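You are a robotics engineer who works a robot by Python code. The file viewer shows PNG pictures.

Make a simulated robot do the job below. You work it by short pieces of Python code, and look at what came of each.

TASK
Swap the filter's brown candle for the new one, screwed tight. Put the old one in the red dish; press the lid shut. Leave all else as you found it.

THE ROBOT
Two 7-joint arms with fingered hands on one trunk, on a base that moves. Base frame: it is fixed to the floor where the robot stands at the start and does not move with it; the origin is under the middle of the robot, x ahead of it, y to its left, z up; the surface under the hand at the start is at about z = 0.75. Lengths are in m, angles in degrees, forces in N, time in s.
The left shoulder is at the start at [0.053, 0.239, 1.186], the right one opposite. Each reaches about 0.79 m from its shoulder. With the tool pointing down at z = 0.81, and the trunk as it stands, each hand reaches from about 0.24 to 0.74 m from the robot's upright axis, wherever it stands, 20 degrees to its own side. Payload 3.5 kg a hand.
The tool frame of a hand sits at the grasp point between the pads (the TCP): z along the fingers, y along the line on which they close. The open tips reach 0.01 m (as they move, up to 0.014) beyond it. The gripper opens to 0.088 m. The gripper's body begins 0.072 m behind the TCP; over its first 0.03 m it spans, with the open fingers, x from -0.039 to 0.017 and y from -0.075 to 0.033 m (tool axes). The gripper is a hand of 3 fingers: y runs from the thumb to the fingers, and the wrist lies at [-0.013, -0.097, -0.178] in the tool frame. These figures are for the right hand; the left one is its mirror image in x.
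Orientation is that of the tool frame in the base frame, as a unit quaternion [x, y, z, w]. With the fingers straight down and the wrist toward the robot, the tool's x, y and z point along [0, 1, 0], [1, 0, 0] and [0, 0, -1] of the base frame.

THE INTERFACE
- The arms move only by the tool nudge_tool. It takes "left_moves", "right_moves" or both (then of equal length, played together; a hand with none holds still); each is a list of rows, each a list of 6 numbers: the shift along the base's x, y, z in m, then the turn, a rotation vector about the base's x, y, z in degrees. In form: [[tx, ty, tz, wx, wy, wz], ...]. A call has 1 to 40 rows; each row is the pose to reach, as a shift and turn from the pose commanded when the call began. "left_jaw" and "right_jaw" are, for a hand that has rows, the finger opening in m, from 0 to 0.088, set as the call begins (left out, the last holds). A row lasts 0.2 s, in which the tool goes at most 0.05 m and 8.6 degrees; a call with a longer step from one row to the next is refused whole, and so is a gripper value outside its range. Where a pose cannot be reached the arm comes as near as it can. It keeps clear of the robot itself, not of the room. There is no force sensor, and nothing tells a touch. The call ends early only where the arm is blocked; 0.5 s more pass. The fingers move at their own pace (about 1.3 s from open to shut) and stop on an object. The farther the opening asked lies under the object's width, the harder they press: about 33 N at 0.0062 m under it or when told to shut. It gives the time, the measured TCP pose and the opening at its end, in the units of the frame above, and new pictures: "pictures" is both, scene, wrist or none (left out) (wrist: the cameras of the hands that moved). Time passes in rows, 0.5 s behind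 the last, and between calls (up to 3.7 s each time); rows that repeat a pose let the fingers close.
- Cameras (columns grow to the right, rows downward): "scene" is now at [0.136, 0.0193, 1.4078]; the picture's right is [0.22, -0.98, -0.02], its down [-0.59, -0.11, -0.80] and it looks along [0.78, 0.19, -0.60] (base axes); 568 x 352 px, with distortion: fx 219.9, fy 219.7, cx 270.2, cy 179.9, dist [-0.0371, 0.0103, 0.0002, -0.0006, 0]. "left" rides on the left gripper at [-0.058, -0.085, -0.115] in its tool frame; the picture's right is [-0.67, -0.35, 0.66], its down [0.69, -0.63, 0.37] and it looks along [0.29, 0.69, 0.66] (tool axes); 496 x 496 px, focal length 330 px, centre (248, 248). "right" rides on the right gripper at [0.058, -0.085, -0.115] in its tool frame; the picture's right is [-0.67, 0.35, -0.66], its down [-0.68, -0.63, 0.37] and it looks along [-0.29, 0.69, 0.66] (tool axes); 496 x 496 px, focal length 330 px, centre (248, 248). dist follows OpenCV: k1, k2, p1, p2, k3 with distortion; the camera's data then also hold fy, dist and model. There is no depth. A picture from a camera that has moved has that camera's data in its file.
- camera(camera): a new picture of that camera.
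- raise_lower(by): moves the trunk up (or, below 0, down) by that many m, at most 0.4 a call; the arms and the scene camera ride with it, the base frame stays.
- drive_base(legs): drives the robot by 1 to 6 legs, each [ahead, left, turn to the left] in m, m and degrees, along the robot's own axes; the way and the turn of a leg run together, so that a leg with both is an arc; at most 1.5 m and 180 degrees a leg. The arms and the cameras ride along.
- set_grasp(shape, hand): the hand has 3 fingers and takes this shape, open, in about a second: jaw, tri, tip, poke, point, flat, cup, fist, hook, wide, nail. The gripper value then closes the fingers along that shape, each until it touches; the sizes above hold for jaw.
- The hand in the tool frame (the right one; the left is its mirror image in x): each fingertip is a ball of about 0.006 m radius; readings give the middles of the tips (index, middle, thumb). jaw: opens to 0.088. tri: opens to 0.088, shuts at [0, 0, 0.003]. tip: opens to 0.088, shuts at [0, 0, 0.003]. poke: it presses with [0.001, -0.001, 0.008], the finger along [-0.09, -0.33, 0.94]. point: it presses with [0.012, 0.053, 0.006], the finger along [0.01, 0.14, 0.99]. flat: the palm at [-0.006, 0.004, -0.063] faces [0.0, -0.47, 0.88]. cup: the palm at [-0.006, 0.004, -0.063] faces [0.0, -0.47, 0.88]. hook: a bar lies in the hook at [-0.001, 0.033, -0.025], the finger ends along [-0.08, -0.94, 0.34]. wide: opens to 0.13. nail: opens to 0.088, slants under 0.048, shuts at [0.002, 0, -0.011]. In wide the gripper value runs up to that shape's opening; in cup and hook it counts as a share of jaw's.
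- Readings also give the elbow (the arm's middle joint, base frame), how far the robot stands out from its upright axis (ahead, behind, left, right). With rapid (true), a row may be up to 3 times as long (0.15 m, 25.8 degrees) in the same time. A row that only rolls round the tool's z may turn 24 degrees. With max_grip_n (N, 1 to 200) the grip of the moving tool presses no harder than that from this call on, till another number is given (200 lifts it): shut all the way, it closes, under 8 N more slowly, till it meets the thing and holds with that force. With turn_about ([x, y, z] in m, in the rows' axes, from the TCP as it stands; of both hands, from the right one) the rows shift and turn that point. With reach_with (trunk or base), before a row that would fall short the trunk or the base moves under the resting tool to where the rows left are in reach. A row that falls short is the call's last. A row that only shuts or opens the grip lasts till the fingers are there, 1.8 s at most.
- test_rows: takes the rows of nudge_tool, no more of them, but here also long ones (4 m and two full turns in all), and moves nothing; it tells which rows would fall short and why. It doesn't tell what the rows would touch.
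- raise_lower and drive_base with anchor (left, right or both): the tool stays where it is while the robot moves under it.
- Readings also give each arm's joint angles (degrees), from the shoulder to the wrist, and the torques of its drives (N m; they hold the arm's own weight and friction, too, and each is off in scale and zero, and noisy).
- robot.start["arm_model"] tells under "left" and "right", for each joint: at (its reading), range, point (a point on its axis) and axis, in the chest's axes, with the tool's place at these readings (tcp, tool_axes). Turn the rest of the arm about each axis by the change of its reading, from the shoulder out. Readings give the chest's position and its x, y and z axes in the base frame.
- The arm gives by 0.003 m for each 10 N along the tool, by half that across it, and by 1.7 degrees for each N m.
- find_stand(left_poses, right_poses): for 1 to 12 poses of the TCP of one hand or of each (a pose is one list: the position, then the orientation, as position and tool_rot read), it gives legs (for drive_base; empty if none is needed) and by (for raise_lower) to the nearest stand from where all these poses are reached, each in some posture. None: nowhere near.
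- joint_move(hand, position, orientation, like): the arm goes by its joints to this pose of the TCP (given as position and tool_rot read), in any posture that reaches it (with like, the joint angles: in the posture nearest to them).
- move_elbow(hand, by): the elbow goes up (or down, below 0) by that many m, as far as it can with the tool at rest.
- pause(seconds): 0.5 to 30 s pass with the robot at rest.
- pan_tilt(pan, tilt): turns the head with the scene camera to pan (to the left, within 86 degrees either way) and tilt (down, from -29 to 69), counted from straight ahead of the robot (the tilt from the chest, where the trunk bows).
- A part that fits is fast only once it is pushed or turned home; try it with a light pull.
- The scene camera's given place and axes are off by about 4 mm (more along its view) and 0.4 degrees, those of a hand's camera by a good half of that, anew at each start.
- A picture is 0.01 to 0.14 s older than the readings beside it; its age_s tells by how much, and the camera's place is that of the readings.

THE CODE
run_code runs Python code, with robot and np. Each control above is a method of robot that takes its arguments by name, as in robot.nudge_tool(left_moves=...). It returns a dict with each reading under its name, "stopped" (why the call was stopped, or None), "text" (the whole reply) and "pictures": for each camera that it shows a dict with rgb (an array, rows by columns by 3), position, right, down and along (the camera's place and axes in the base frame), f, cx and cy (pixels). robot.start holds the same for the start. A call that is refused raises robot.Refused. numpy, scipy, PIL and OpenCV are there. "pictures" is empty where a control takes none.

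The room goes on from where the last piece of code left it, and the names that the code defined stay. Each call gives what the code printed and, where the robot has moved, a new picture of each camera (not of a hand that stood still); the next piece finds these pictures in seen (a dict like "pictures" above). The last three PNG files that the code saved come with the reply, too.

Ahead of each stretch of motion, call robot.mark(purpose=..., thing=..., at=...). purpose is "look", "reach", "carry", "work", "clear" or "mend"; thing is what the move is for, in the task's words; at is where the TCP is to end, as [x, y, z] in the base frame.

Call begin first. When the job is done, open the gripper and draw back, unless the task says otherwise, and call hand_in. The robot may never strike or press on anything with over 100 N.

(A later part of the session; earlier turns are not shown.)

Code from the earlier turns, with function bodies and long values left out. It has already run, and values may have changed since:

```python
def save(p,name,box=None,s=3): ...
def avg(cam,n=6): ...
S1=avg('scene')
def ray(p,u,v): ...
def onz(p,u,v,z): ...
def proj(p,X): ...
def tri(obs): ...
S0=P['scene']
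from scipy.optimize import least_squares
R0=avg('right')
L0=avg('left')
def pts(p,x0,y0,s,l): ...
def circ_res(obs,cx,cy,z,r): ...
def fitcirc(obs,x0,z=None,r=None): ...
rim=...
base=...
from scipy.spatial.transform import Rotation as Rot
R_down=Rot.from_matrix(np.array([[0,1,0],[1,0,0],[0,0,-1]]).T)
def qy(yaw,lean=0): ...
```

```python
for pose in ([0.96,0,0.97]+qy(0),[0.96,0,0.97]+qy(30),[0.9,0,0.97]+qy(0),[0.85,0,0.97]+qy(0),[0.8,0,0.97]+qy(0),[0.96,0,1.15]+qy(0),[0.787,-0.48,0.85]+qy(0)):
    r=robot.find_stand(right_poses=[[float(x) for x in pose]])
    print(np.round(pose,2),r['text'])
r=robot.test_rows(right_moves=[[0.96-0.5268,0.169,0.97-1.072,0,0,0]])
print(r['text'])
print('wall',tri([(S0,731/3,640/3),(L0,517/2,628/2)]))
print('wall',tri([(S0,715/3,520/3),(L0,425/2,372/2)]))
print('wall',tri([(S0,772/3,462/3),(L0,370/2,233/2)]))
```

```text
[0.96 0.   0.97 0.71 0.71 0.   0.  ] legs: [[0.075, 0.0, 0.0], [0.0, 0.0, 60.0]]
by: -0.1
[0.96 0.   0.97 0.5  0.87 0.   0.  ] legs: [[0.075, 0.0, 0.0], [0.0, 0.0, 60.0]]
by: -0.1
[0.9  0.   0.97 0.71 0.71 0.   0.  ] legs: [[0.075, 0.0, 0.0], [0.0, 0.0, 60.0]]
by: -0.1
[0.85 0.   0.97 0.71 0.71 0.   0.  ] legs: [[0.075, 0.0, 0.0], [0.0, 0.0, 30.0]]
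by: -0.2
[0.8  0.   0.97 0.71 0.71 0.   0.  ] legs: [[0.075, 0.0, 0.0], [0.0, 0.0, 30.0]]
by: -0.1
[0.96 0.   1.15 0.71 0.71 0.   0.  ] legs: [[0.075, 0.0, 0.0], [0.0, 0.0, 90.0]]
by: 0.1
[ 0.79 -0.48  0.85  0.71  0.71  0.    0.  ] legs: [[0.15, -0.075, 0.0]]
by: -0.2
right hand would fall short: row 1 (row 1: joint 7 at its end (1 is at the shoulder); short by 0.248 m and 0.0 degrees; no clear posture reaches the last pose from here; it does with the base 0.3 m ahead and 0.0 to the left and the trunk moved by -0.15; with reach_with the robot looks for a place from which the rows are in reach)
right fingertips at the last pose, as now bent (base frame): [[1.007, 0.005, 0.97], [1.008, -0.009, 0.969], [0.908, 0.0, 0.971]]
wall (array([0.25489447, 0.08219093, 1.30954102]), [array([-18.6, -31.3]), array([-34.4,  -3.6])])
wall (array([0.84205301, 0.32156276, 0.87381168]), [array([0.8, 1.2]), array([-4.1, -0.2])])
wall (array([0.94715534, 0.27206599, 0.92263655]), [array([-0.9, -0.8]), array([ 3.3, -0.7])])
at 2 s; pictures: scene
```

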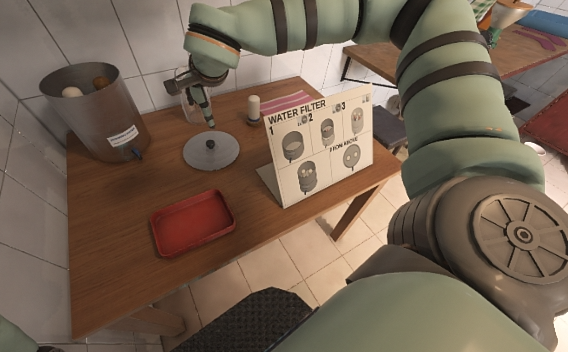

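```python
robot.mark(purpose="look", thing="room for the base at the table", at=[0.527,-0.169,1.072])
r=robot.pan_tilt(pan=10,tilt=69)
S2=avg('scene')
save(S2,'a.png',s=3)
print(S2['position'],S2['along'])
```

```text
[0.0978 0.0094 1.3612] [ 0.2601  0.0634 -0.9635]
at 3 s; pictures: scene, a.png
```

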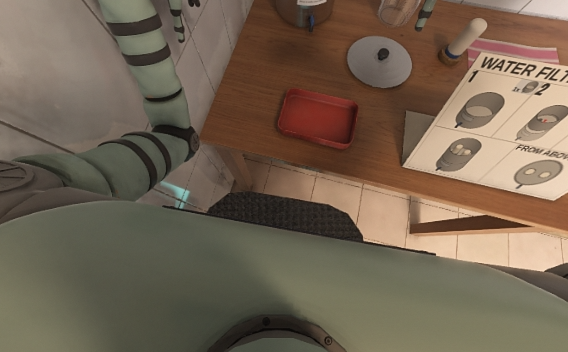

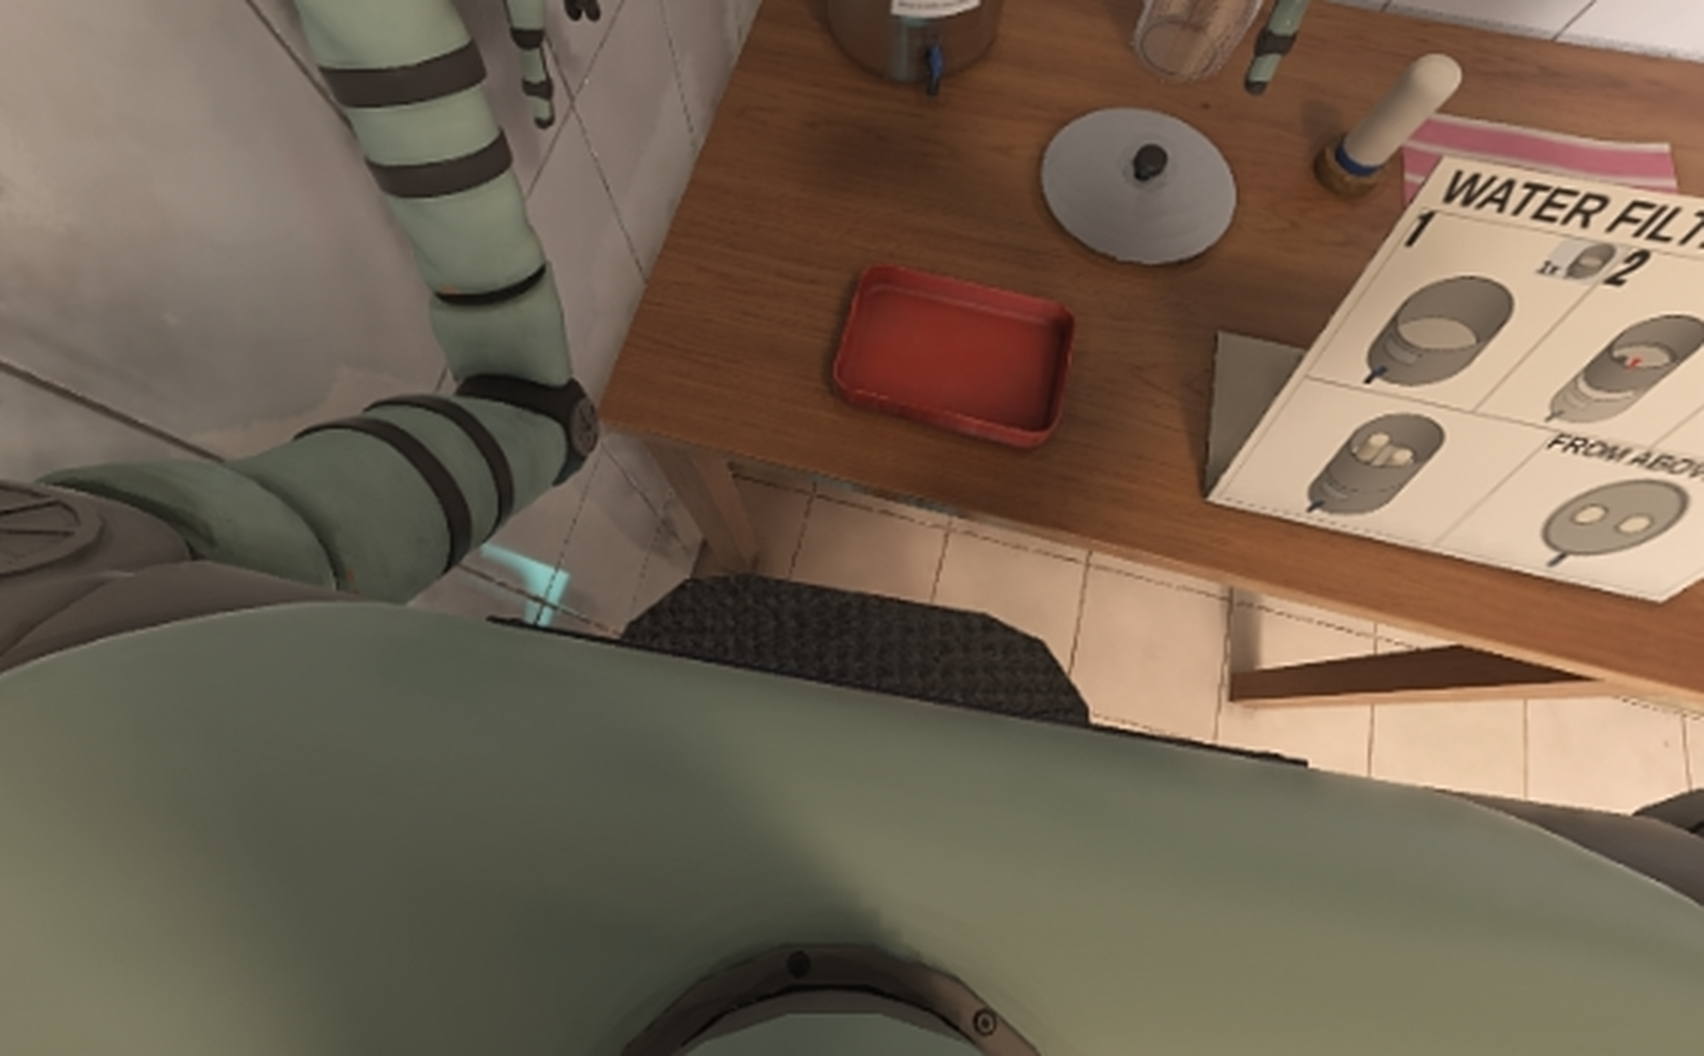

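```python
for n,(u,v,z) in dict(wallfloor=(700,545,0),wallfloor2=(680,582,0),legL=(757,565,0),legR=(1232,700,0),legR2=(1232,673,0),edge1=(600,415,.75),edge2=(1300,588,.75),edge3=(1700,690,.75),basefl=(735,573,.3),basefr=(985,614,.3),baseR=(1089,715,.3),baseL=(625,633,.3),chestL=(490,620,1.1),chestR=(1305,763,1.1)).items():
    print(n,np.round(onz(S2,u/3,v/3,z),3))
print('base corner',tri([(S2,1042/3,641/3),(S1,886/3,880/3)]))
print('base corner',tri([(S2,985/3,614/3),(S1,812/3,860/3)]))
AM=robot.start['arm_model']
def fk_chest(hand,q,full=False):
    m=AM[hand]; R=np.eye(3); t=np.zeros(3); pts_=[]; ax=[]
    for i in range(7):
        a=np.array(m['axis'][i]); a=a/np.linalg.norm(a); p=np.array(m['point'][i])
        pts_.append(R@p+t); ax.append(R@a)
        Ri=Rot.from_rotvec(a*np.radians(q[i]-m['at'][i])).as_matrix()
        t=R@(p-Ri@p)+t; R=R@Ri
    P_=R@np.array(m['tcp'])+t; T=R@np.array(m['tool_axes']).T
    return (P_,T,np.array(pts_),np.array(ax)) if full else (P_,T)
for h in ('left','right'):
    P_,T,pp,ax=fk_chest(h,AM[h]['at'],True)
    print(h,[np.round(np.linalg.norm(pp[i+1]-pp[i]),3) for i in range(6)], T.T@(pp[5]-P_), T.T@(pp[6]-P_),T.T@ax[6])
    P_,T,pp,ax=fk_chest(h,[0]*7,True); print(np.round(pp,3),np.round(ax,2),P_)
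for bx in (0.8,0.85,0.9,0.95,1.0,1.05):
  for hand,y in (('right',-0.239),('left',0.12)):
    r=robot.find_stand(**{hand+'_poses':[[bx,y,0.97]+[float(x) for x in qy(0)]]})
    print(hand,bx,r['legs'],r['by'])
```

```text
wallfloor [0.414 0.331 0.   ]
wallfloor2 [0.327 0.355 0.   ]
legL [0.391 0.201 0.   ]
legR [ 0.278 -0.796  0.   ]
legR2 [ 0.332 -0.796  0.   ]
edge1 [0.357 0.286 0.75 ]
edge2 [ 0.294 -0.416  0.75 ]
edge3 [ 0.259 -0.776  0.75 ]
basefl [0.307 0.192 0.3  ]
basefr [ 0.309 -0.22   0.3  ]
baseR [ 0.178 -0.397  0.3  ]
baseL [0.179 0.348 0.3  ]
chestL [0.113 0.149 1.1  ]
chestR [ 0.113 -0.173  1.1  ]
base corner (array([ 0.13533399, -0.09647985,  1.08191128]), [array([15.6, 11.1]), array([-18.1,   2. ])])
base corner (array([ 0.19055214, -0.11953274,  0.83777592]), [array([6. , 5.8]), array([-8.4, -0.3])])
left [np.float64(0.067), np.float64(0.09), np.float64(0.213), np.float64(0.096), np.float64(0.194), np.float64(0.055)] [ 0.0126873  -0.09690701 -0.17788524] [ 0.0126943  -0.06375063 -0.13395108] [-2.68798467e-05 -6.01820807e-01 -7.98580734e-01]
[[ 0.036  0.173  0.001]
 [ 0.036  0.241  0.001]
 [ 0.037  0.241 -0.089]
 [ 0.066  0.241 -0.3  ]
 [ 0.038  0.241 -0.392]
 [ 0.038  0.241 -0.586]
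 [ 0.038  0.241 -0.641]] [[ 0.   -0.96 -0.3 ]
 [ 1.   -0.    0.  ]
 [-0.    0.    1.  ]
 [-0.   -1.    0.  ]
 [-0.    0.    1.  ]
 [-0.   -0.87  0.5 ]
 [-0.    0.    1.  ]] [ 0.00903369  0.22781265 -0.78669413]
right [np.float64(0.067), np.float64(0.09), np.float64(0.213), np.float64(0.096), np.float64(0.194), np.float64(0.055)] [-0.01269192 -0.09682115 -0.17780043] [-0.01276192 -0.06373224 -0.13389902] [4.56017343e-05 6.01778306e-01 7.98645473e-01]
[[ 0.036 -0.173  0.001]
 [ 0.036 -0.24   0.001]
 [ 0.037 -0.24  -0.089]
 [ 0.066 -0.24  -0.3  ]
 [ 0.037 -0.24  -0.392]
 [ 0.038 -0.24  -0.586]
 [ 0.038 -0.24  -0.641]] [[-0.   -0.96  0.3 ]
 [-1.    0.   -0.  ]
 [ 0.   -0.   -1.  ]
 [-0.   -1.    0.  ]
 [ 0.   -0.   -1.  ]
 [ 0.   -0.87 -0.5 ]
 [ 0.   -0.   -1.  ]] [ 0.00901025 -0.22758628 -0.78642563]
right 0.8 [[0.15, -0.075, 0.0]] -0.2
left 0.8 [[0.15, -0.075, 0.0]] -0.2
right 0.85 [[0.075, -0.075, 0.0], [0.0, 0.0, 30.0]] -0.2
left 0.85 [[0.15, 0.0, 0.0], [0.0, 0.0, -15.0]] -0.2
right 0.9 [[0.075, -0.15, 0.0], [0.0, 0.0, 60.0]] -0.1
left 0.9 [[0.15, -0.075, 0.0], [0.0, 0.0, -15.0]] -0.2
right 0.95 [[0.075, -0.15, 0.0], [0.0, 0.0, 60.0]] -0.1
left 0.95 [[0.15, -0.075, 0.0], [0.0, 0.0, -15.0]] -0.2
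right 1.0 None None
left 1.0 None None
right 1.05 None None
left 1.05 None None
at 3 s; pictures: scene
```

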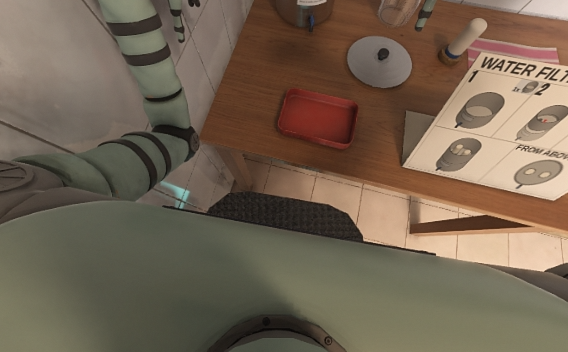

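```python
import time
Lp=np.array([0.4927,0.2611,1.0189])
t0=time.time()
for z in (0.75,0.85,0.97,1.1):
  for x in (0.72,0.76,0.80,0.84,0.88,0.92):
    r=robot.test_rows(left_moves=[[x-Lp[0],0.23-Lp[1],z-Lp[2],0,0,0]])
    print(z,x,r['text'].split('\n')[0][20:330])
print(time.time()-t0, r.keys())
```

```text
0.75 0.72  short: row 1 (row 1: the arm is stretched; short by 0.034 m and 0.0 degrees; the last pose is in reach with the trunk moved by -0.1 m; with reach_with the robot looks for a place from which the rows are in reach)
0.75 0.76  short: row 1 (row 1: the arm is stretched; short by 0.076 m and 0.0 degrees; the last pose is in reach with the trunk moved by -0.15 m; with reach_with the robot looks for a place from which the rows are in reach)
0.75 0.8  short: row 1 (row 1: the arm is stretched; short by 0.112 m and 0.0 degrees; the last pose is in reach with the trunk moved by -0.25 m; with reach_with the robot looks for a place from which the rows are in reach)
0.75 0.84  short: row 1 (row 1: the arm is stretched; short by 0.151 m and 0.0 degrees; the last pose is in reach with the trunk moved by -0.2 m; with reach_with the robot looks for a place from which the rows are in reach)
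0.75 0.88  short: row 1 (row 1: the arm is stretched; short by 0.188 m and 0.0 degrees; no clear posture reaches the last pose from here; it does with the base 0.2 m ahead and 0.0 to the left and the trunk moved by -0.15; with reach_with the robot looks for a place from which the rows are in reach)
0.75 0.92  short: row 1 (row 1: the arm is stretched; short by 0.226 m and 0.0 degrees; no clear posture reaches the last pose from here; it does with the base 0.2 m ahead and 0.0 to the left and the trunk moved by -0.15; with reach_with the robot looks for a place from which the rows are in reach)
0.85 0.72 h
0.85 0.76  short: row 1 (row 1: the arm is stretched; short by 0.036 m and 0.0 degrees; the last pose is in reach with the trunk moved by -0.15 m; with reach_with the robot looks for a place from which the rows are in reach)
0.85 0.8  short: row 1 (row 1: the arm is stretched; short by 0.076 m and 0.0 degrees; the last pose is in reach with the trunk moved by -0.25 m; with reach_with the robot looks for a place from which the rows are in reach)
0.85 0.84  short: row 1 (row 1: the arm is stretched; short by 0.117 m and 0.0 degrees; the last pose is in reach with the trunk moved by -0.25 m; with reach_with the robot looks for a place from which the rows are in reach)
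0.85 0.88  short: row 1 (row 1: the arm is stretched; short by 0.155 m and 0.0 degrees; no clear posture reaches the last pose from here; it does with the base 0.2 m ahead and 0.0 to the left; with reach_with the robot looks for a place from which the rows are in reach)
0.85 0.92  short: row 1 (row 1: the arm is stretched; short by 0.194 m and 0.0 degrees; no clear posture reaches the last pose from here; it does with the base 0.2 m ahead and 0.0 to the left and the trunk moved by -0.15; with reach_with the robot looks for a place from which the rows are in reach)
0.97 0.72 h
0.97 0.76  short: row 1 (row 1: the arm is stretched; short by 0.014 m and 0.0 degrees; the last pose is in reach with the trunk moved by -0.05 m; with reach_with the robot looks for a place from which the rows are in reach)
0.97 0.8  short: row 1 (row 1: the arm is stretched; short by 0.054 m and 0.0 degrees; the last pose is in reach with the trunk moved by -0.15 m; with reach_with the robot looks for a place from which the rows are in reach)
0.97 0.84  short: row 1 (row 1: the arm is stretched; short by 0.094 m and 0.0 degrees; no clear posture reaches the last pose from here; it does with the base 0.1 m ahead and 0.0 to the left and the trunk moved by -0.15; with reach_with the robot looks for a place from which the rows are in reach)
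0.97 0.88  short: row 1 (row 1: the arm is stretched; short by 0.135 m and 0.0 degrees; no clear posture reaches the last pose from here; it does with the base 0.2 m ahead and 0.0 to the left; with reach_with the robot looks for a place from which the rows are in reach)
0.97 0.92  short: row 1 (row 1: the arm is stretched; short by 0.174 m and 0.0 degrees; no clear posture reaches the last pose from here; it does with the base 0.2 m ahead and 0.0 to the left and the trunk moved by -0.15; with reach_with the robot looks for a place from which the rows are in reach)
1.1 0.72 h
1.1 0.76  short: row 1 (row 1: the arm is stretched; short by 0.017 m and 0.0 degrees; the last pose is in reach with the trunk moved by -0.1 m; with reach_with the robot looks for a place from which the rows are in reach)
1.1 0.8  short: row 1 (row 1: the arm is stretched; short by 0.057 m and 0.0 degrees; no clear posture reaches the last pose from here; it does with the base 0.1 m ahead and 0.0 to the left; with reach_with the robot looks for a place from which the rows are in reach)
1.1 0.84  short: row 1 (row 1: the arm is stretched; short by 0.097 m and 0.0 degrees; no clear posture reaches the last pose from here; it does with the base 0.2 m ahead and 0.0 to the left; with reach_with the robot looks for a place from which the rows are in reach)
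1.1 0.88  short: row 1 (row 1: the arm is stretched; short by 0.137 m and 0.0 degrees; no clear posture reaches the last pose from here; it does with the base 0.2 m ahead and 0.0 to the left; with reach_with the robot looks for a place from which the rows are in reach)
1.1 0.92  short: row 1 (row 1: the arm is stretched; short by 0.177 m and 0.0 degrees; no clear posture reaches the last pose from here; it does with the base 0.3 m ahead and 0.0 to the left; with reach_with the robot looks for a place from which the rows are in reach)
10.390613079071045 dict_keys(['stopped', 'text', 'left hand would fall short', 'left fingertips at the last pose, as now bent (base frame)', 'pictures'])
at 3 s; pictures: scene
```

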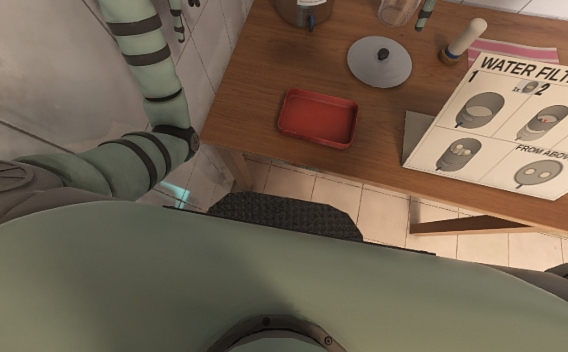

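```python
for a in [(985,614),(1042,641),(1078,685)]:
  for b in [(750,885),(775,868),(812,860),(886,880)]:
    X,e=tri([(S2,a[0]/3,a[1]/3),(S1,b[0]/3,b[1]/3)]); print(a,b,np.round(X,3),e)
save(S2,'a.png',(190,160,390,260),s=7)
save(S1,'b.png',(150,260,350,352),s=7)
```

```text
(985, 614) (750, 885) [ 0.174 -0.076  0.968] [array([0.2, 1.2]), array([-1. , -0.9])]
(985, 614) (775, 868) [ 0.195 -0.105  0.845] [array([0.9, 2.5]), array([-2.4, -1.5])]
(985, 614) (812, 860) [ 0.191 -0.12   0.838] [array([6. , 5.8]), array([-8.4, -0.3])]
(985, 614) (886, 880) [ 0.109 -0.029  1.326] [array([193.3,   4.3]), array([-117.7,  118.7])]
(1042, 641) (750, 885) [ 0.146 -0.067  1.11 ] [array([ 0.1, -4.2]), array([2.6, 3.6])]
(1042, 641) (775, 868) [ 0.155 -0.085  1.053] [array([-0. , -2.8]), array([1.8, 2.3])]
(1042, 641) (812, 860) [ 0.166 -0.116  0.953] [array([0.2, 1. ]), array([-0.8, -0.7])]
(1042, 641) (886, 880) [ 0.135 -0.096  1.082] [array([15.6, 11.1]), array([-18.1,   2. ])]
(1078, 685) (750, 885) [ 0.13  -0.061  1.174] [array([  3. , -12.5]), array([ 5.5, 12.6])]
(1078, 685) (775, 868) [ 0.134 -0.072  1.142] [array([  2.8, -11. ]), array([ 4.9, 11.1])]
(1078, 685) (812, 860) [ 0.14  -0.096  1.074] [array([ 1.2, -6.9]), array([3.6, 6.6])]
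(1078, 685) (886, 880) [ 0.137 -0.142  0.957] [array([2. , 4.5]), array([-4.3, -2.3])]
at 3 s; pictures: a.png, b.png
```

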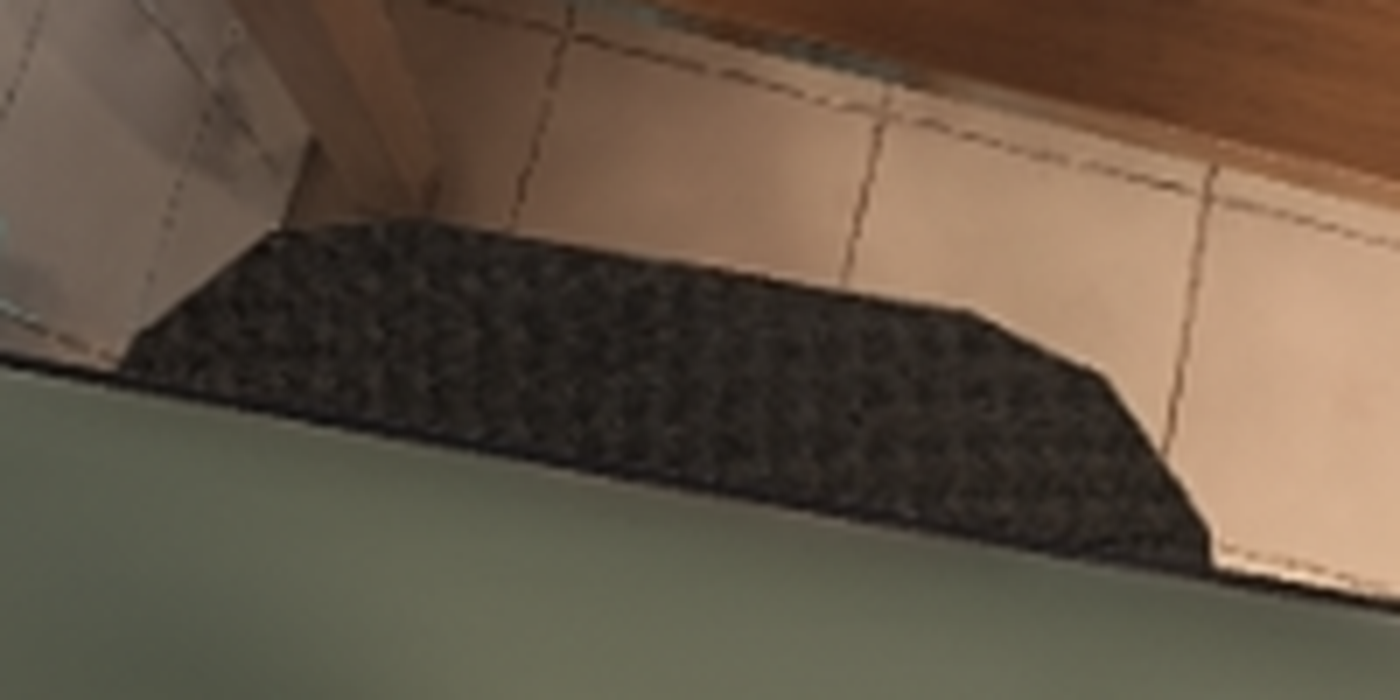

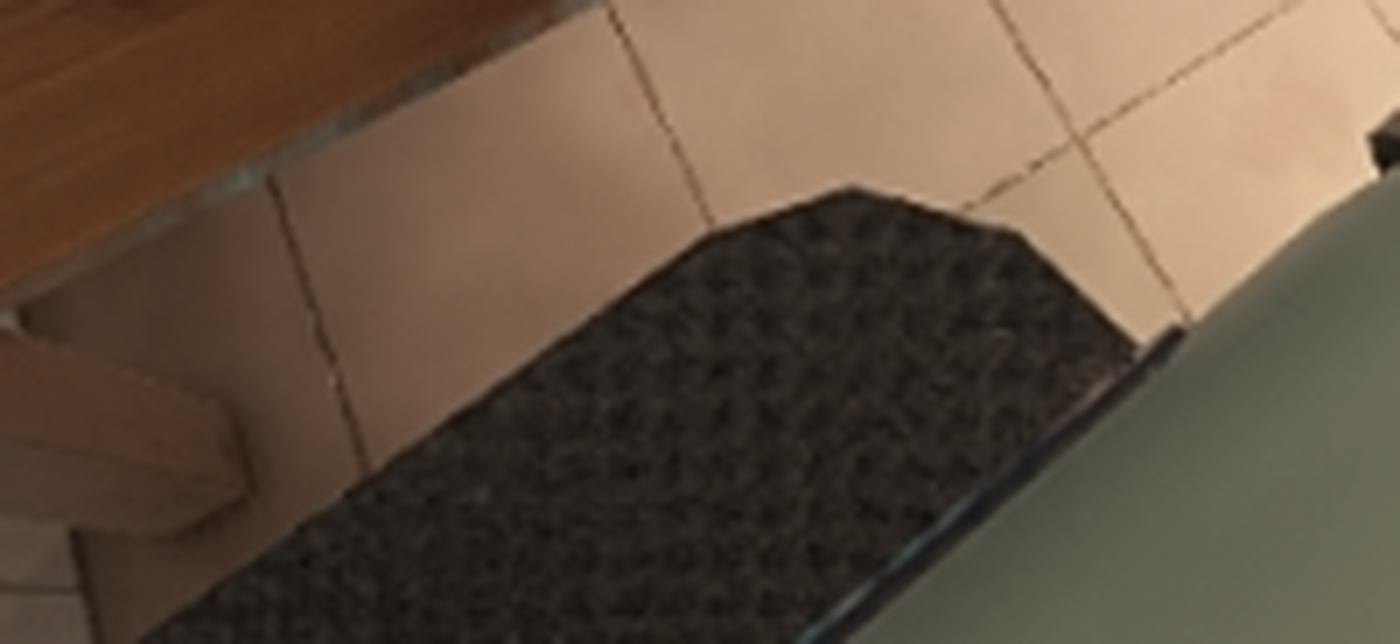

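```python
def fs(hand,poses):
    r=robot.find_stand(**{hand+'_poses':[[float(x) for x in p] for p in poses]}); return r['legs'],r['by']
for y in (0,-0.2):
  for z in (0.97,1.15):
    for x in (0.9,0.94,0.98,1.02,1.06):
        print(x,y,z,fs('left',[[x,y,z]+qy(-10)]))
for yaws in ([-40,10],[-60,30],[-80,40]):
    print(yaws,fs('left',[[0.96,0,0.97]+qy(y) for y in yaws]))
```

```text
0.9 0 0.97 ([[0.075, 0.0, 0.0], [0.0, 0.0, -60.0]], -0.1)
0.94 0 0.97 ([[0.075, 0.0, 0.0], [0.0, 0.0, -60.0]], -0.1)
0.98 0 0.97 ([[0.15, -0.075, 0.0], [0.0, 0.0, -90.0]], -0.1)
1.02 0 0.97 (None, None)
1.06 0 0.97 (None, None)
0.9 0 1.15 ([[0.075, 0.0, 0.0], [0.0, 0.0, -60.0]], 0.1)
0.94 0 1.15 ([[0.075, 0.0, 0.0], [0.0, 0.0, -60.0]], 0.0)
0.98 0 1.15 (None, None)
1.02 0 1.15 (None, None)
1.06 0 1.15 (None, None)
0.9 -0.2 0.97 ([[0.075, -0.15, 0.0], [0.0, 0.0, -60.0]], -0.1)
0.94 -0.2 0.97 ([[0.15, -0.075, 0.0], [0.0, 0.0, -90.0]], -0.1)
0.98 -0.2 0.97 ([[0.15, -0.075, 0.0], [0.0, 0.0, -90.0]], -0.1)
1.02 -0.2 0.97 ([[0.15, -0.075, 0.0], [0.0, 0.0, -90.0]], -0.1)
1.06 -0.2 0.97 (None, None)
0.9 -0.2 1.15 ([[0.15, -0.075, 0.0], [0.0, 0.0, -90.0]], -0.1)
0.94 -0.2 1.15 ([[0.15, -0.075, 0.0], [0.0, 0.0, -90.0]], -0.1)
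0.98 -0.2 1.15 ([[0.15, -0.075, 0.0], [0.0, 0.0, -90.0]], -0.1)
1.02 -0.2 1.15 (None, None)
1.06 -0.2 1.15 (None, None)
[-40, 10] (None, None)
[-60, 30] (None, None)
[-80, 40] (None, None)
at 3 s; pictures: scene
```

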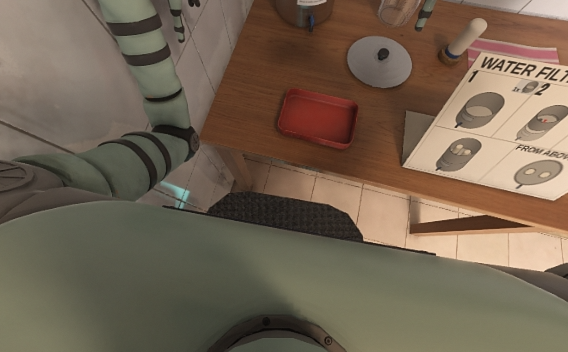

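```python
def chest_at(bx,by,hd,cz=1.1854,cx=0.006,tilt=5.89):
    Rb=Rot.from_euler('z',hd,degrees=True).as_matrix()
    return np.array([bx,by,0])+Rb@np.array([cx,0,cz]), Rb@Rot.from_euler('y',tilt,degrees=True).as_matrix()
_A={h:np.array([np.array(a)/np.linalg.norm(a) for a in AM[h]['axis']]) for h in AM}
def rodr(a,t):
    K=np.array([[0,-a[2],a[1]],[a[2],0,-a[0]],[-a[1],a[0],0]]); return np.eye(3)+np.sin(t)*K+(1-np.cos(t))*K@K
def fk(hand,q,ch):
    m=AM[hand]; R=ch[1].copy(); t=ch[0].copy(); pp=[];ax=[]
    for i in range(7):
        a=_A[hand][i]; p=np.array(m['point'][i]); pp.append(R@p+t); ax.append(R@a)
        Ri=rodr(a,np.radians(q[i]-m['at'][i])); t=R@(p-Ri@p)+t; R=R@Ri
    return R@np.array(m['tcp'])+t, R@np.array(m['tool_axes']).T, np.array(pp), np.array(ax)
def ik(hand,pos,Rt,q0,ch,it=60,mid=0.02):
    q=np.array(q0,float); rg=np.array(AM[hand]['range']); c=rg.mean(1); w=(rg[:,1]-rg[:,0])/2
    for k in range(it):
        p,T,pp,ax=fk(hand,q,ch)
        e=np.r_[pos-p,0.3*Rot.from_matrix(Rt@T.T).as_rotvec()]
        if np.linalg.norm(e)<2e-4 and k>2: break
        J=np.vstack([np.cross(ax,p-pp).T,0.3*ax.T])
        Jp=J.T@np.linalg.inv(J@J.T+2e-4*np.eye(6))
        dq=Jp@e+(np.eye(7)-Jp@J)@(-mid*((q-c)/w)**5)
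        dq*=min(1,0.25/np.abs(dq).max())
        q=np.clip(q+np.degrees(dq),rg[:,0]+2,rg[:,1]-2)
    p,T,pp,ax=fk(hand,q,ch)
    return q,np.linalg.norm(np.r_[pos-p,0.3*Rot.from_matrix(Rt@T.T).as_rotvec()]),pp
def RY(yaw,lean=0): return Rot.from_quat(qy(yaw,lean)).as_matrix()
from scipy.spatial.transform import Slerp
def track(hand,q,ch,way,n=8,show=True):
    p0,T0,_,_=fk(hand,q,ch)
    for name,p1,T1 in way:
        p1=np.array(p1,float); sl=Slerp([0,1],Rot.from_matrix([T0,T1])); worst=0
        for s in np.linspace(0,1,n+1)[1:]:
            q,e,pp=ik(hand,p0+(p1-p0)*s,sl(s).as_matrix(),q,ch); worst=max(worst,e)
        if show: print('  %-10s err %.4f'%(name,worst),np.round(q).astype(int),'elbow',np.round(pp[3],2),'wrist',np.round(pp[5],2))
        p0,T0=p1,T1
    return q
qL=np.array(robot.start['left_joint angles'])
for st in [(0.11,-0.08,-50),(0.115,-0.08,-62),(0.125,-0.08,-75)]:
    ch=chest_at(*st); print(st,'shoulder',np.round(fk('left',qL,ch)[2][1],3))
    q=track('left',qL,ch,[('pre',[.8,-.03,1.12],RY(-10)),('above',[.96,0,1.06],RY(0)),('grip',[.96,0,.965],RY(0)),('-50',[.96,0,.965],RY(-50)),('+50',[.96,0,.965],RY(50)),('0',[.96,0,.965],RY(0)),('lift',[.96,0,1.14],RY(0)),('mid',[.8,-.2,1.1],RY(-25)),('new',[.787,-.48,.86],RY(-45)),('lid',[.71,-.235,.8],RY(-30))])
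```

```text
(0.11, -0.08, -50) shoulder [0.329 0.031 1.186]
  pre        err 0.0000 [  25   61   34  106  102 -154   92] elbow [0.59 0.13 1.07] wrist [ 0.71 -0.    1.3 ]
  above      err 0.0000 [  42   61   25   60   55 -105   48] elbow [0.62 0.08 1.1 ] wrist [0.86 0.01 1.24]
  grip       err 0.0000 [ 32  56  24  60  50 -91  45] elbow [0.6  0.09 1.06] wrist [0.86 0.01 1.14]
  -50        err 0.0001 [ 45  63  27  30  78 -90 -24] elbow [0.62 0.08 1.12] wrist [0.91 0.08 1.14]
  +50        err 0.0000 [  50   52   16   43   28 -110  100] elbow [0.62 0.02 1.09] wrist [ 0.89 -0.07  1.14]
  0          err 0.0000 [ 32  58  21  60  53 -90  47] elbow [0.6  0.1  1.07] wrist [0.86 0.01 1.14]
  lift       err 0.0000 [  54   68   18   55   60 -113   50] elbow [0.63 0.07 1.16] wrist [0.86 0.01 1.32]
  mid        err 0.0000 [  46   49   12   96   83 -139   77] elbow [0.61 0.01 1.07] wrist [ 0.72 -0.15  1.28]
  new        err 0.0132 [ 78  18 -32   4  56 -45  18] elbow [ 0.52 -0.2   1.13] wrist [ 0.72 -0.39  1.04]
  lid        err 1.2621 [ 168  145  115    4  162 -162  -23] elbow [0.5  0.24 1.09] wrist [0.67 0.45 1.01]
(0.115, -0.08, -62) shoulder [ 0.352 -0.017  1.186]
  pre        err 0.0001 [   0   63   60  112  111 -156   95] elbow [0.59 0.13 1.07] wrist [ 0.71 -0.    1.3 ]
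  above      err 0.0000 [  19   64   51   69   58 -112   48] elbow [0.63 0.06 1.08] wrist [0.86 0.01 1.24]
  grip       err 0.0000 [ 12  56  49  69  52 -97  43] elbow [0.6  0.07 1.04] wrist [0.86 0.01 1.14]
  -50        err 0.0000 [ 17  66  53  44  82 -98 -18] elbow [0.63 0.07 1.09] wrist [0.91 0.08 1.14]
  +50        err 0.0000 [  28   56   40   58   30 -118   98] elbow [0.62 0.   1.05] wrist [ 0.89 -0.07  1.14]
  0          err 0.0000 [  9  59  46  69  55 -95  46] elbow [0.6  0.08 1.04] wrist [0.86 0.01 1.14]
  lift       err 0.0000 [  23   77   44   63   69 -118   53] elbow [0.64 0.07 1.14] wrist [0.86 0.01 1.32]
  mid        err 0.0000 [  21   66   27  105   95 -134   83] elbow [0.63 0.05 1.08] wrist [ 0.72 -0.15  1.28]
  new        err 0.0000 [ 51  35 -10  50  45 -70  38] elbow [ 0.57 -0.16  1.04] wrist [ 0.73 -0.4   1.04]
  lid        err 0.0000 [ -1  40   4 108  41 -85  67] elbow [0.52 0.09 0.95] wrist [ 0.63 -0.18  0.98]
(0.125, -0.08, -75) shoulder [ 0.371 -0.072  1.186]
  pre        err 0.0000 [ -22   55   86  115  118 -160   94] elbow [0.59 0.11 1.06] wrist [ 0.71 -0.    1.3 ]
  above      err 0.0000 [   0   61   79   74   58 -118   43] elbow [0.63 0.02 1.06] wrist [0.86 0.01 1.24]
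  grip       err 0.0000 [  -4   51   75   75   52 -102   37] elbow [0.61 0.03 1.02] wrist [0.86 0.01 1.14]
  -50        err 0.0000 [  -7   63   82   49   84 -105  -18] elbow [0.63 0.04 1.07] wrist [0.91 0.08 1.14]
  +50        err 0.0000 [   9   54   67   67   27 -120   91] elbow [ 0.63 -0.03  1.03] wrist [ 0.89 -0.07  1.14]
  0          err 0.0000 [  -8   52   72   75   55 -100   40] elbow [0.6  0.05 1.02] wrist [0.86 0.01 1.14]
  lift       err 0.0000 [  -6   74   80   68   69 -125   51] elbow [0.65 0.04 1.13] wrist [0.86 0.01 1.32]
  mid        err 0.0000 [  -8   64   57  113  101 -138   85] elbow [0.63 0.04 1.08] wrist [ 0.72 -0.15  1.28]
  new        err 0.0000 [ 29  43   7  71  47 -80  44] elbow [ 0.59 -0.15  1.  ] wrist [ 0.73 -0.4   1.04]
  lid        err 0.0000 [-19  33  22 116  41 -83  64] elbow [0.51 0.08 0.95] wrist [ 0.63 -0.18  0.98]
at 3 s; pictures: none, as the robot has not moved
```

```python
o,d=ray(S0,892/3,120/3); print('bracket low',o+d*(1.15-o[0])/d[0])
o,d=ray(S0,838/3,0); print('bracket diag',o+d*(0.12-o[1])/d[1])
robot.mark(purpose="look", thing="room for the base to turn", at=[0.527,-0.169,1.072])
r=robot.pan_tilt(pan=-86,tilt=15)
save(r['pictures']['scene'],'a.png',s=2)
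print(robot.test_rows(right_moves=[[-0.08,-0.02,0.07,0,0,0]])['text'])
```

```text
bracket low [1.15       0.13518029 1.33517935]
bracket diag [0.67909385 0.12       1.43721781]
every row is in reach
right fingertips at the last pose, as now bent (base frame): [[0.494, -0.184, 1.142], [0.495, -0.198, 1.141], [0.395, -0.189, 1.143]]
at 5 s; pictures: scene, a.png
```

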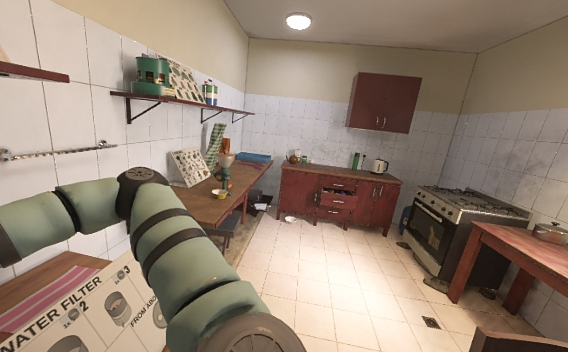

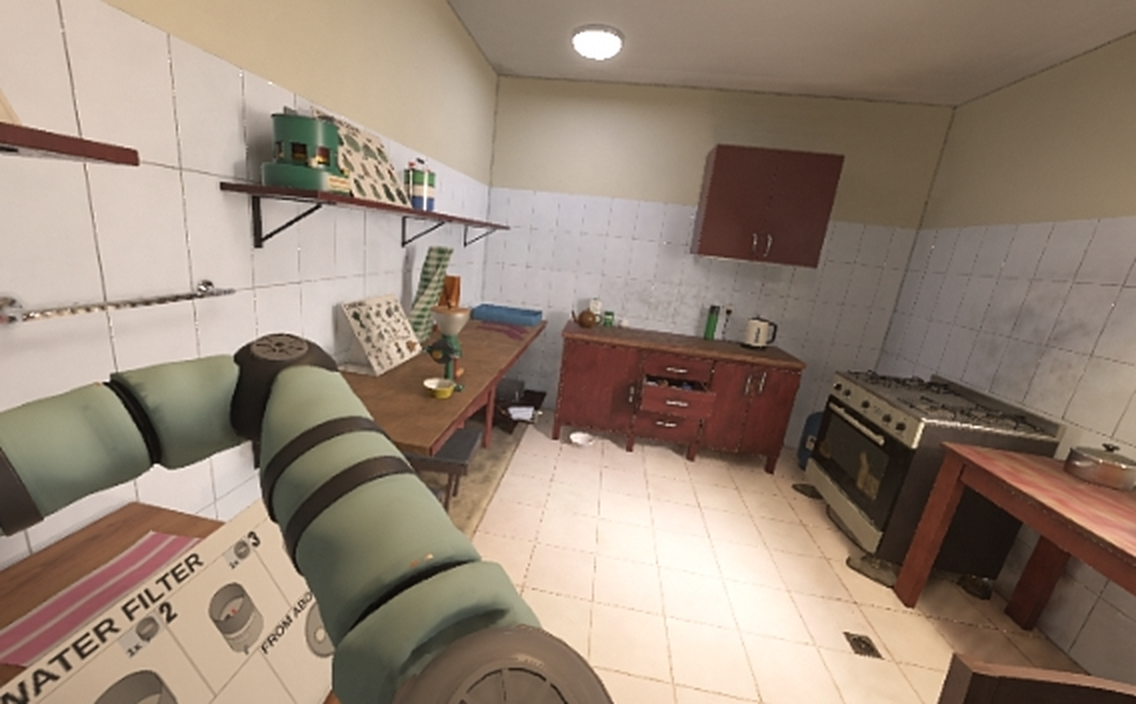

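```python
S3=r['pictures']['scene']
print('chair',onz(S3,478,328,0.85),onz(S3,478,328,0.45))
ST={'last':r}
CMD={}
def sync(r,h):
    CMD[h]=(np.array(r[h+'_position'],float),Rot.from_quat(r[h+'_tool_rot']))
sync(r,'left');sync(r,'right')
def brief(r,h='left'):
    R=Rot.from_quat(r[h+'_tool_rot']); e=(R*R_down.inv()).as_euler('ZYX',degrees=True)
    print('t',r['clock'],'stopped',r['stopped'],'pos',r[h+'_position'],'ypr',np.round(e,1),'open',r[h+'_opening'],'\n  q',r[h+'_joint angles'],'elbow',r[h+'_elbow'],'\n  tq',r[h+'_joint torques'],'base',r['robot x, y, heading'],'chest',r['chest position'])
    for k in r:
        if 'short' in k: print(k,r[k])
def seg(p0,R0_,p1,R1_,v=0.04,w=7.5,ease=True,n=None):
    p1=np.array(p1,float); a=np.degrees((R1_*R0_.inv()).magnitude()); d=np.linalg.norm(p1-p0)
    k=1.3 if ease else 1
    if n is None: n=max(1,int(np.ceil(k*max(d/v,a/w))))
    s=np.arange(1,n+1)/n
    if ease: s=0.5*s+0.5*(0.5-0.5*np.cos(np.pi*s))
    rv=(R1_*R0_.inv()).as_rotvec()
    return [(p0+(p1-p0)*x,Rot.from_rotvec(rv*x)*R0_) for x in s]
def rows(h,poses):
    p0,R0_=CMD[h]
    return [[float(x) for x in np.r_[p-p0,np.degrees((R*R0_.inv()).as_rotvec())]] for p,R in poses]
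def play(h,poses,jaw=None,test=False,**kw):
    a={h+'_moves':rows(h,poses)}
    if test:
        t=robot.test_rows(**a)['text'].split('\n')[0]; return t
    if jaw is not None: a[h+'_jaw']=float(jaw)
    r=robot.nudge_tool(**a,**kw); ST['last']=r
    CMD[h]=(np.array(poses[-1][0],float),poses[-1][1])
    if r['stopped'] or any('short' in k for k in r): print('!!',r['text']); sync(r,h)
    return r
def RQ(yaw,lean=0): return Rot.from_quat(qy(yaw,lean))
tgt=CMD['right'][0]+[-0.09,-0.02,0.07]
robot.mark(purpose="clear", thing="right hand clear of the manual card", at=[float(x) for x in tgt])
r=play('right',seg(*CMD['right'],tgt,CMD['right'][1])); brief(r,'right')
robot.mark(purpose="reach", thing="the filter's brown candle", at=[0.63,-0.14,1.02])
r=robot.pan_tilt(pan=25,tilt=42)
r=robot.drive_base(legs=[[0.095,-0.045,-35]])
brief(r); print(r['text'])
sync(r,'left');sync(r,'right')
save(r['pictures']['scene'],'a.png',s=3)
```

```text
chair [-0.66266882 -0.70113813  0.85      ] [-1.14861771 -1.11055101  0.45      ]
t 6.9 stopped None pos [0.4345, -0.1881, 1.1432] ypr [0.  0.1 0.1] open 0.0875 
  q [113.9, 81.8, -84.0, 130.3, -125.4, 89.1, -129.5] elbow [0.2138, -0.4634, 1.3331] 
  tq [11.06, 0.64, 4.45, -1.2, -0.25, -0.18, 0.03] base [-0.0025, -0.0002, -0.2] chest [0.0024, -0.0015, 1.1858]
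t 11.4 stopped None pos [0.6276, -0.1372, 1.0192] ypr [-35.    0.1  -0.1] open 0.0875 
  q [41.1, 4.5, 17.8, 120.6, 73.9, -162.8, 66.9] elbow [0.4188, -0.0106, 0.9527] 
  tq [8.38, 1.7, -1.41, 3.82, -0.12, -0.04, -0.12] base [0.0737, -0.0673, -34.9] chest [0.0782, -0.0715, 1.1854]
clock: 11.4
left_position: [0.6276, -0.1372, 1.0192]
left_tool_rot: [0.887, 0.462, -0.001, 0.0]
left_opening: 0.0875
left_shape: jaw
left_fingertips: [[-0.0053, 0.049, 0.0022], [0.0095, 0.0495, 0.002], [0.0002, -0.0499, 0.001]]
left_joint angles: [41.1, 4.5, 17.8, 120.6, 73.9, -162.8, 66.9]
left_joint torques: [8.38, 1.7, -1.41, 3.82, -0.12, -0.04, -0.12]
left_elbow: [0.4188, -0.0106, 0.9527]
right_position: [0.3252, -0.4725, 1.1445]
right_tool_rot: [0.887, 0.462, 0.001, 0.0]
right_opening: 0.0875
right_shape: jaw
right_fingertips: [[0.0047, 0.0494, 0.0019], [-0.0096, 0.0491, 0.0033], [0.0001, -0.0507, 0.0009]]
right_joint angles: [114.0, 81.9, -83.9, 130.3, -125.3, 89.2, -129.6]
right_joint torques: [9.84, -0.05, 4.14, -1.78, -0.36, -0.23, 0.06]
right_elbow: [-0.0108, -0.5695, 1.3337]
trunk travel left (down, up): [-0.262, 0.193]
robot x, y, heading: [0.0737, -0.0673, -34.9]
stands out: [0.556, 0.253, 0.326, 0.53]
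chest position: [0.0782, -0.0715, 1.1854]
chest axes: [[0.8159, -0.5693, -0.1013], [0.5722, 0.8201, -0.0003], [0.0833, -0.0577, 0.9949]]
head pan, tilt: [25.1, 42.0]
at 11 s; pictures: scene, right, left, a.png
```

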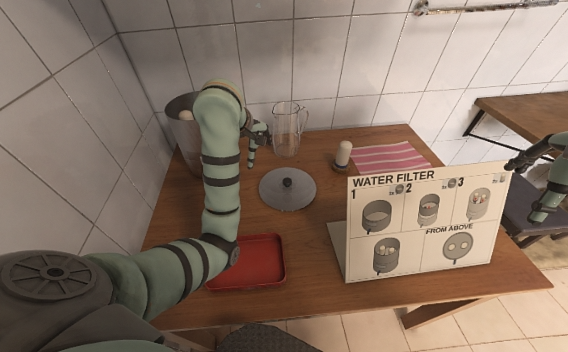

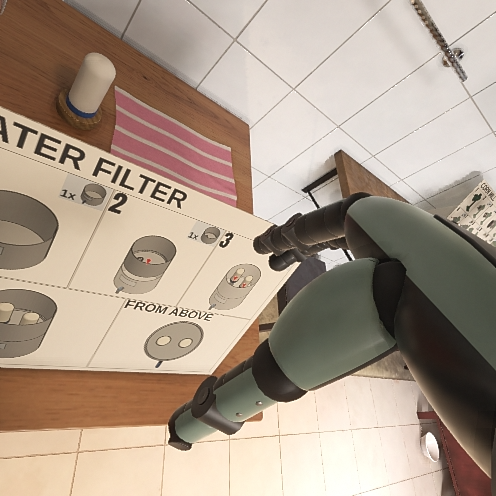

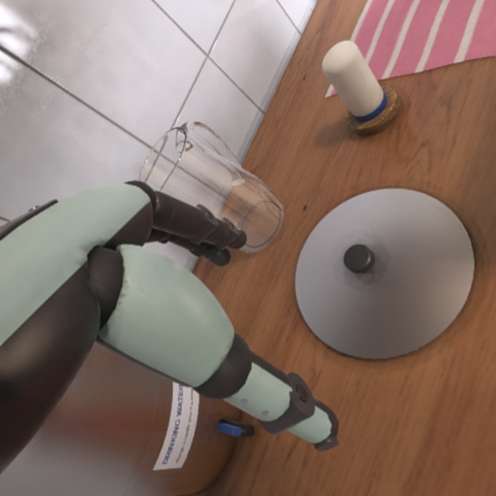

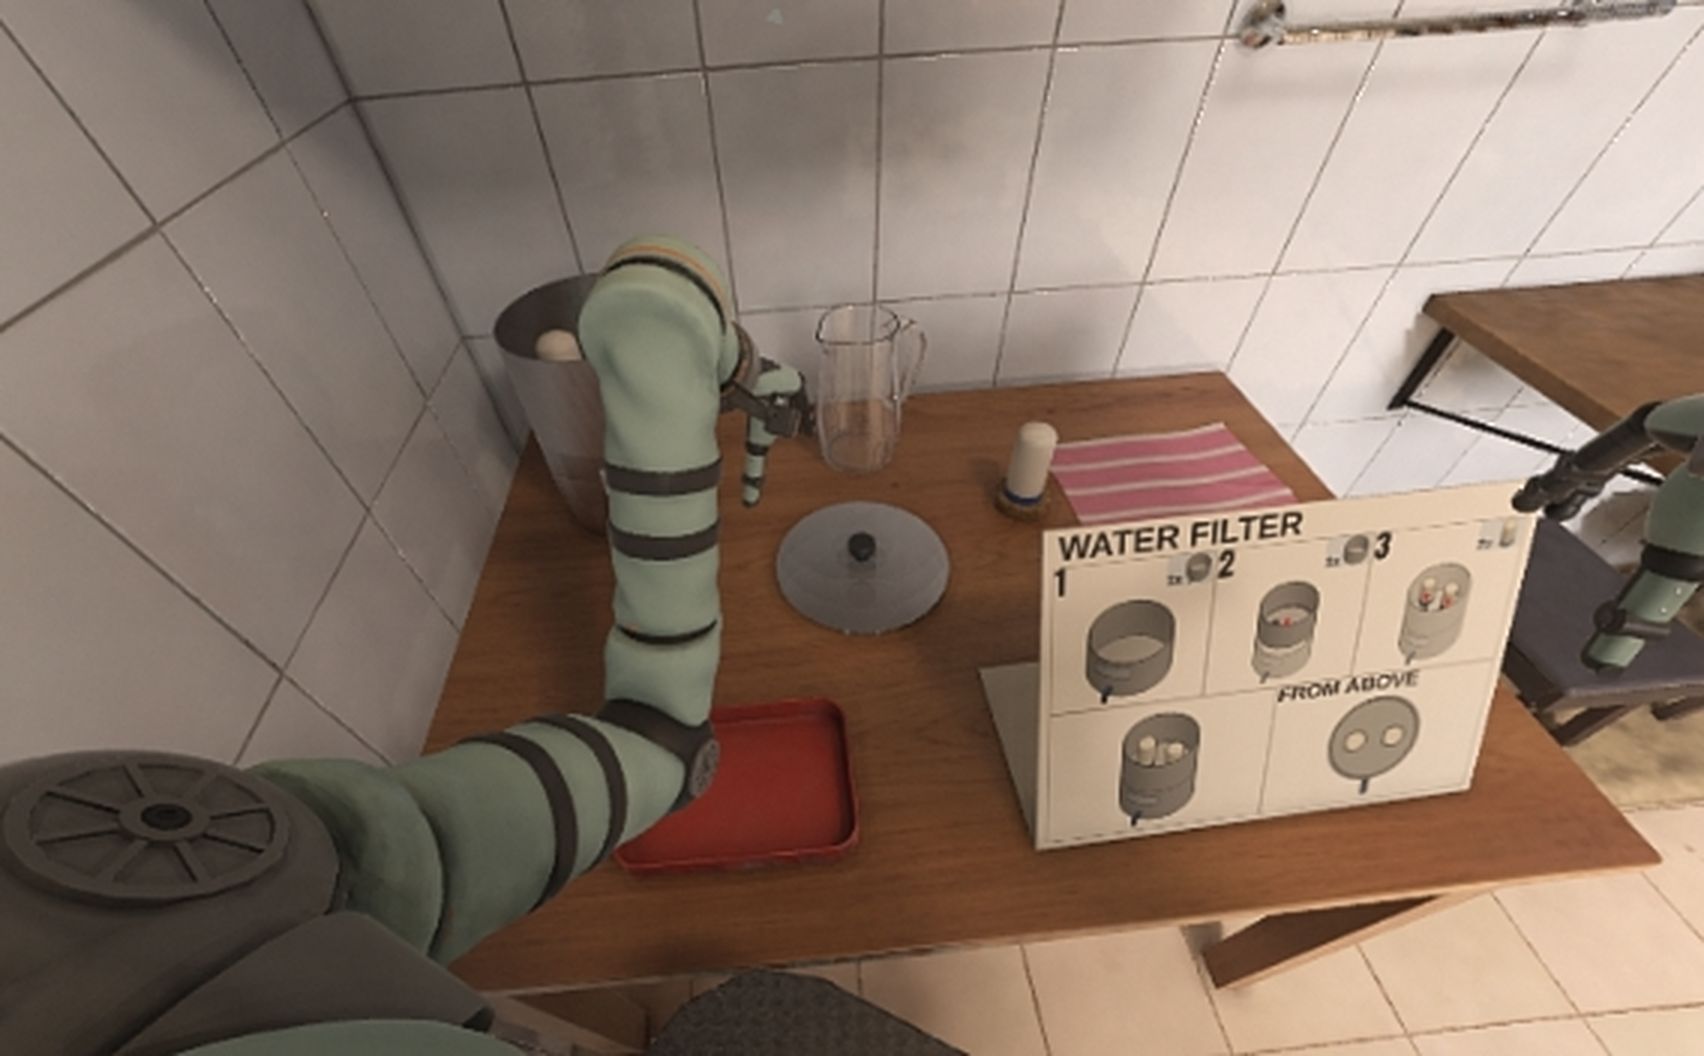

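```python
S4=avg('scene');R1=avg('right');L1=avg('left')
save(L1,'a.png',(305,30,425,150),s=9)
save(R1,'b.png',(40,40,140,140),s=10)
save(L1,'c.png',(285,175,485,370),s=6)
for p in ([0.96,0,0.97],[0.98,0,0.97],[1.0,0,0.97],[1.02,0,0.97],[1.04,0,0.97]):
    print(p,fs('left',[p+qy(0)]))
```

```text
[0.96, 0, 0.97] ([[0.0, 0.075, 0.0], [0.0, 0.0, -30.0]], -0.2)
[0.98, 0, 0.97] ([[0.0, 0.075, 0.0], [0.0, 0.0, -30.0]], -0.2)
[1.0, 0, 0.97] ([[0.0, 0.075, 0.0], [0.0, 0.0, -30.0]], -0.2)
[1.02, 0, 0.97] (None, None)
[1.04, 0, 0.97] (None, None)
at 11 s; pictures: scene, a.png, b.png, c.png
```

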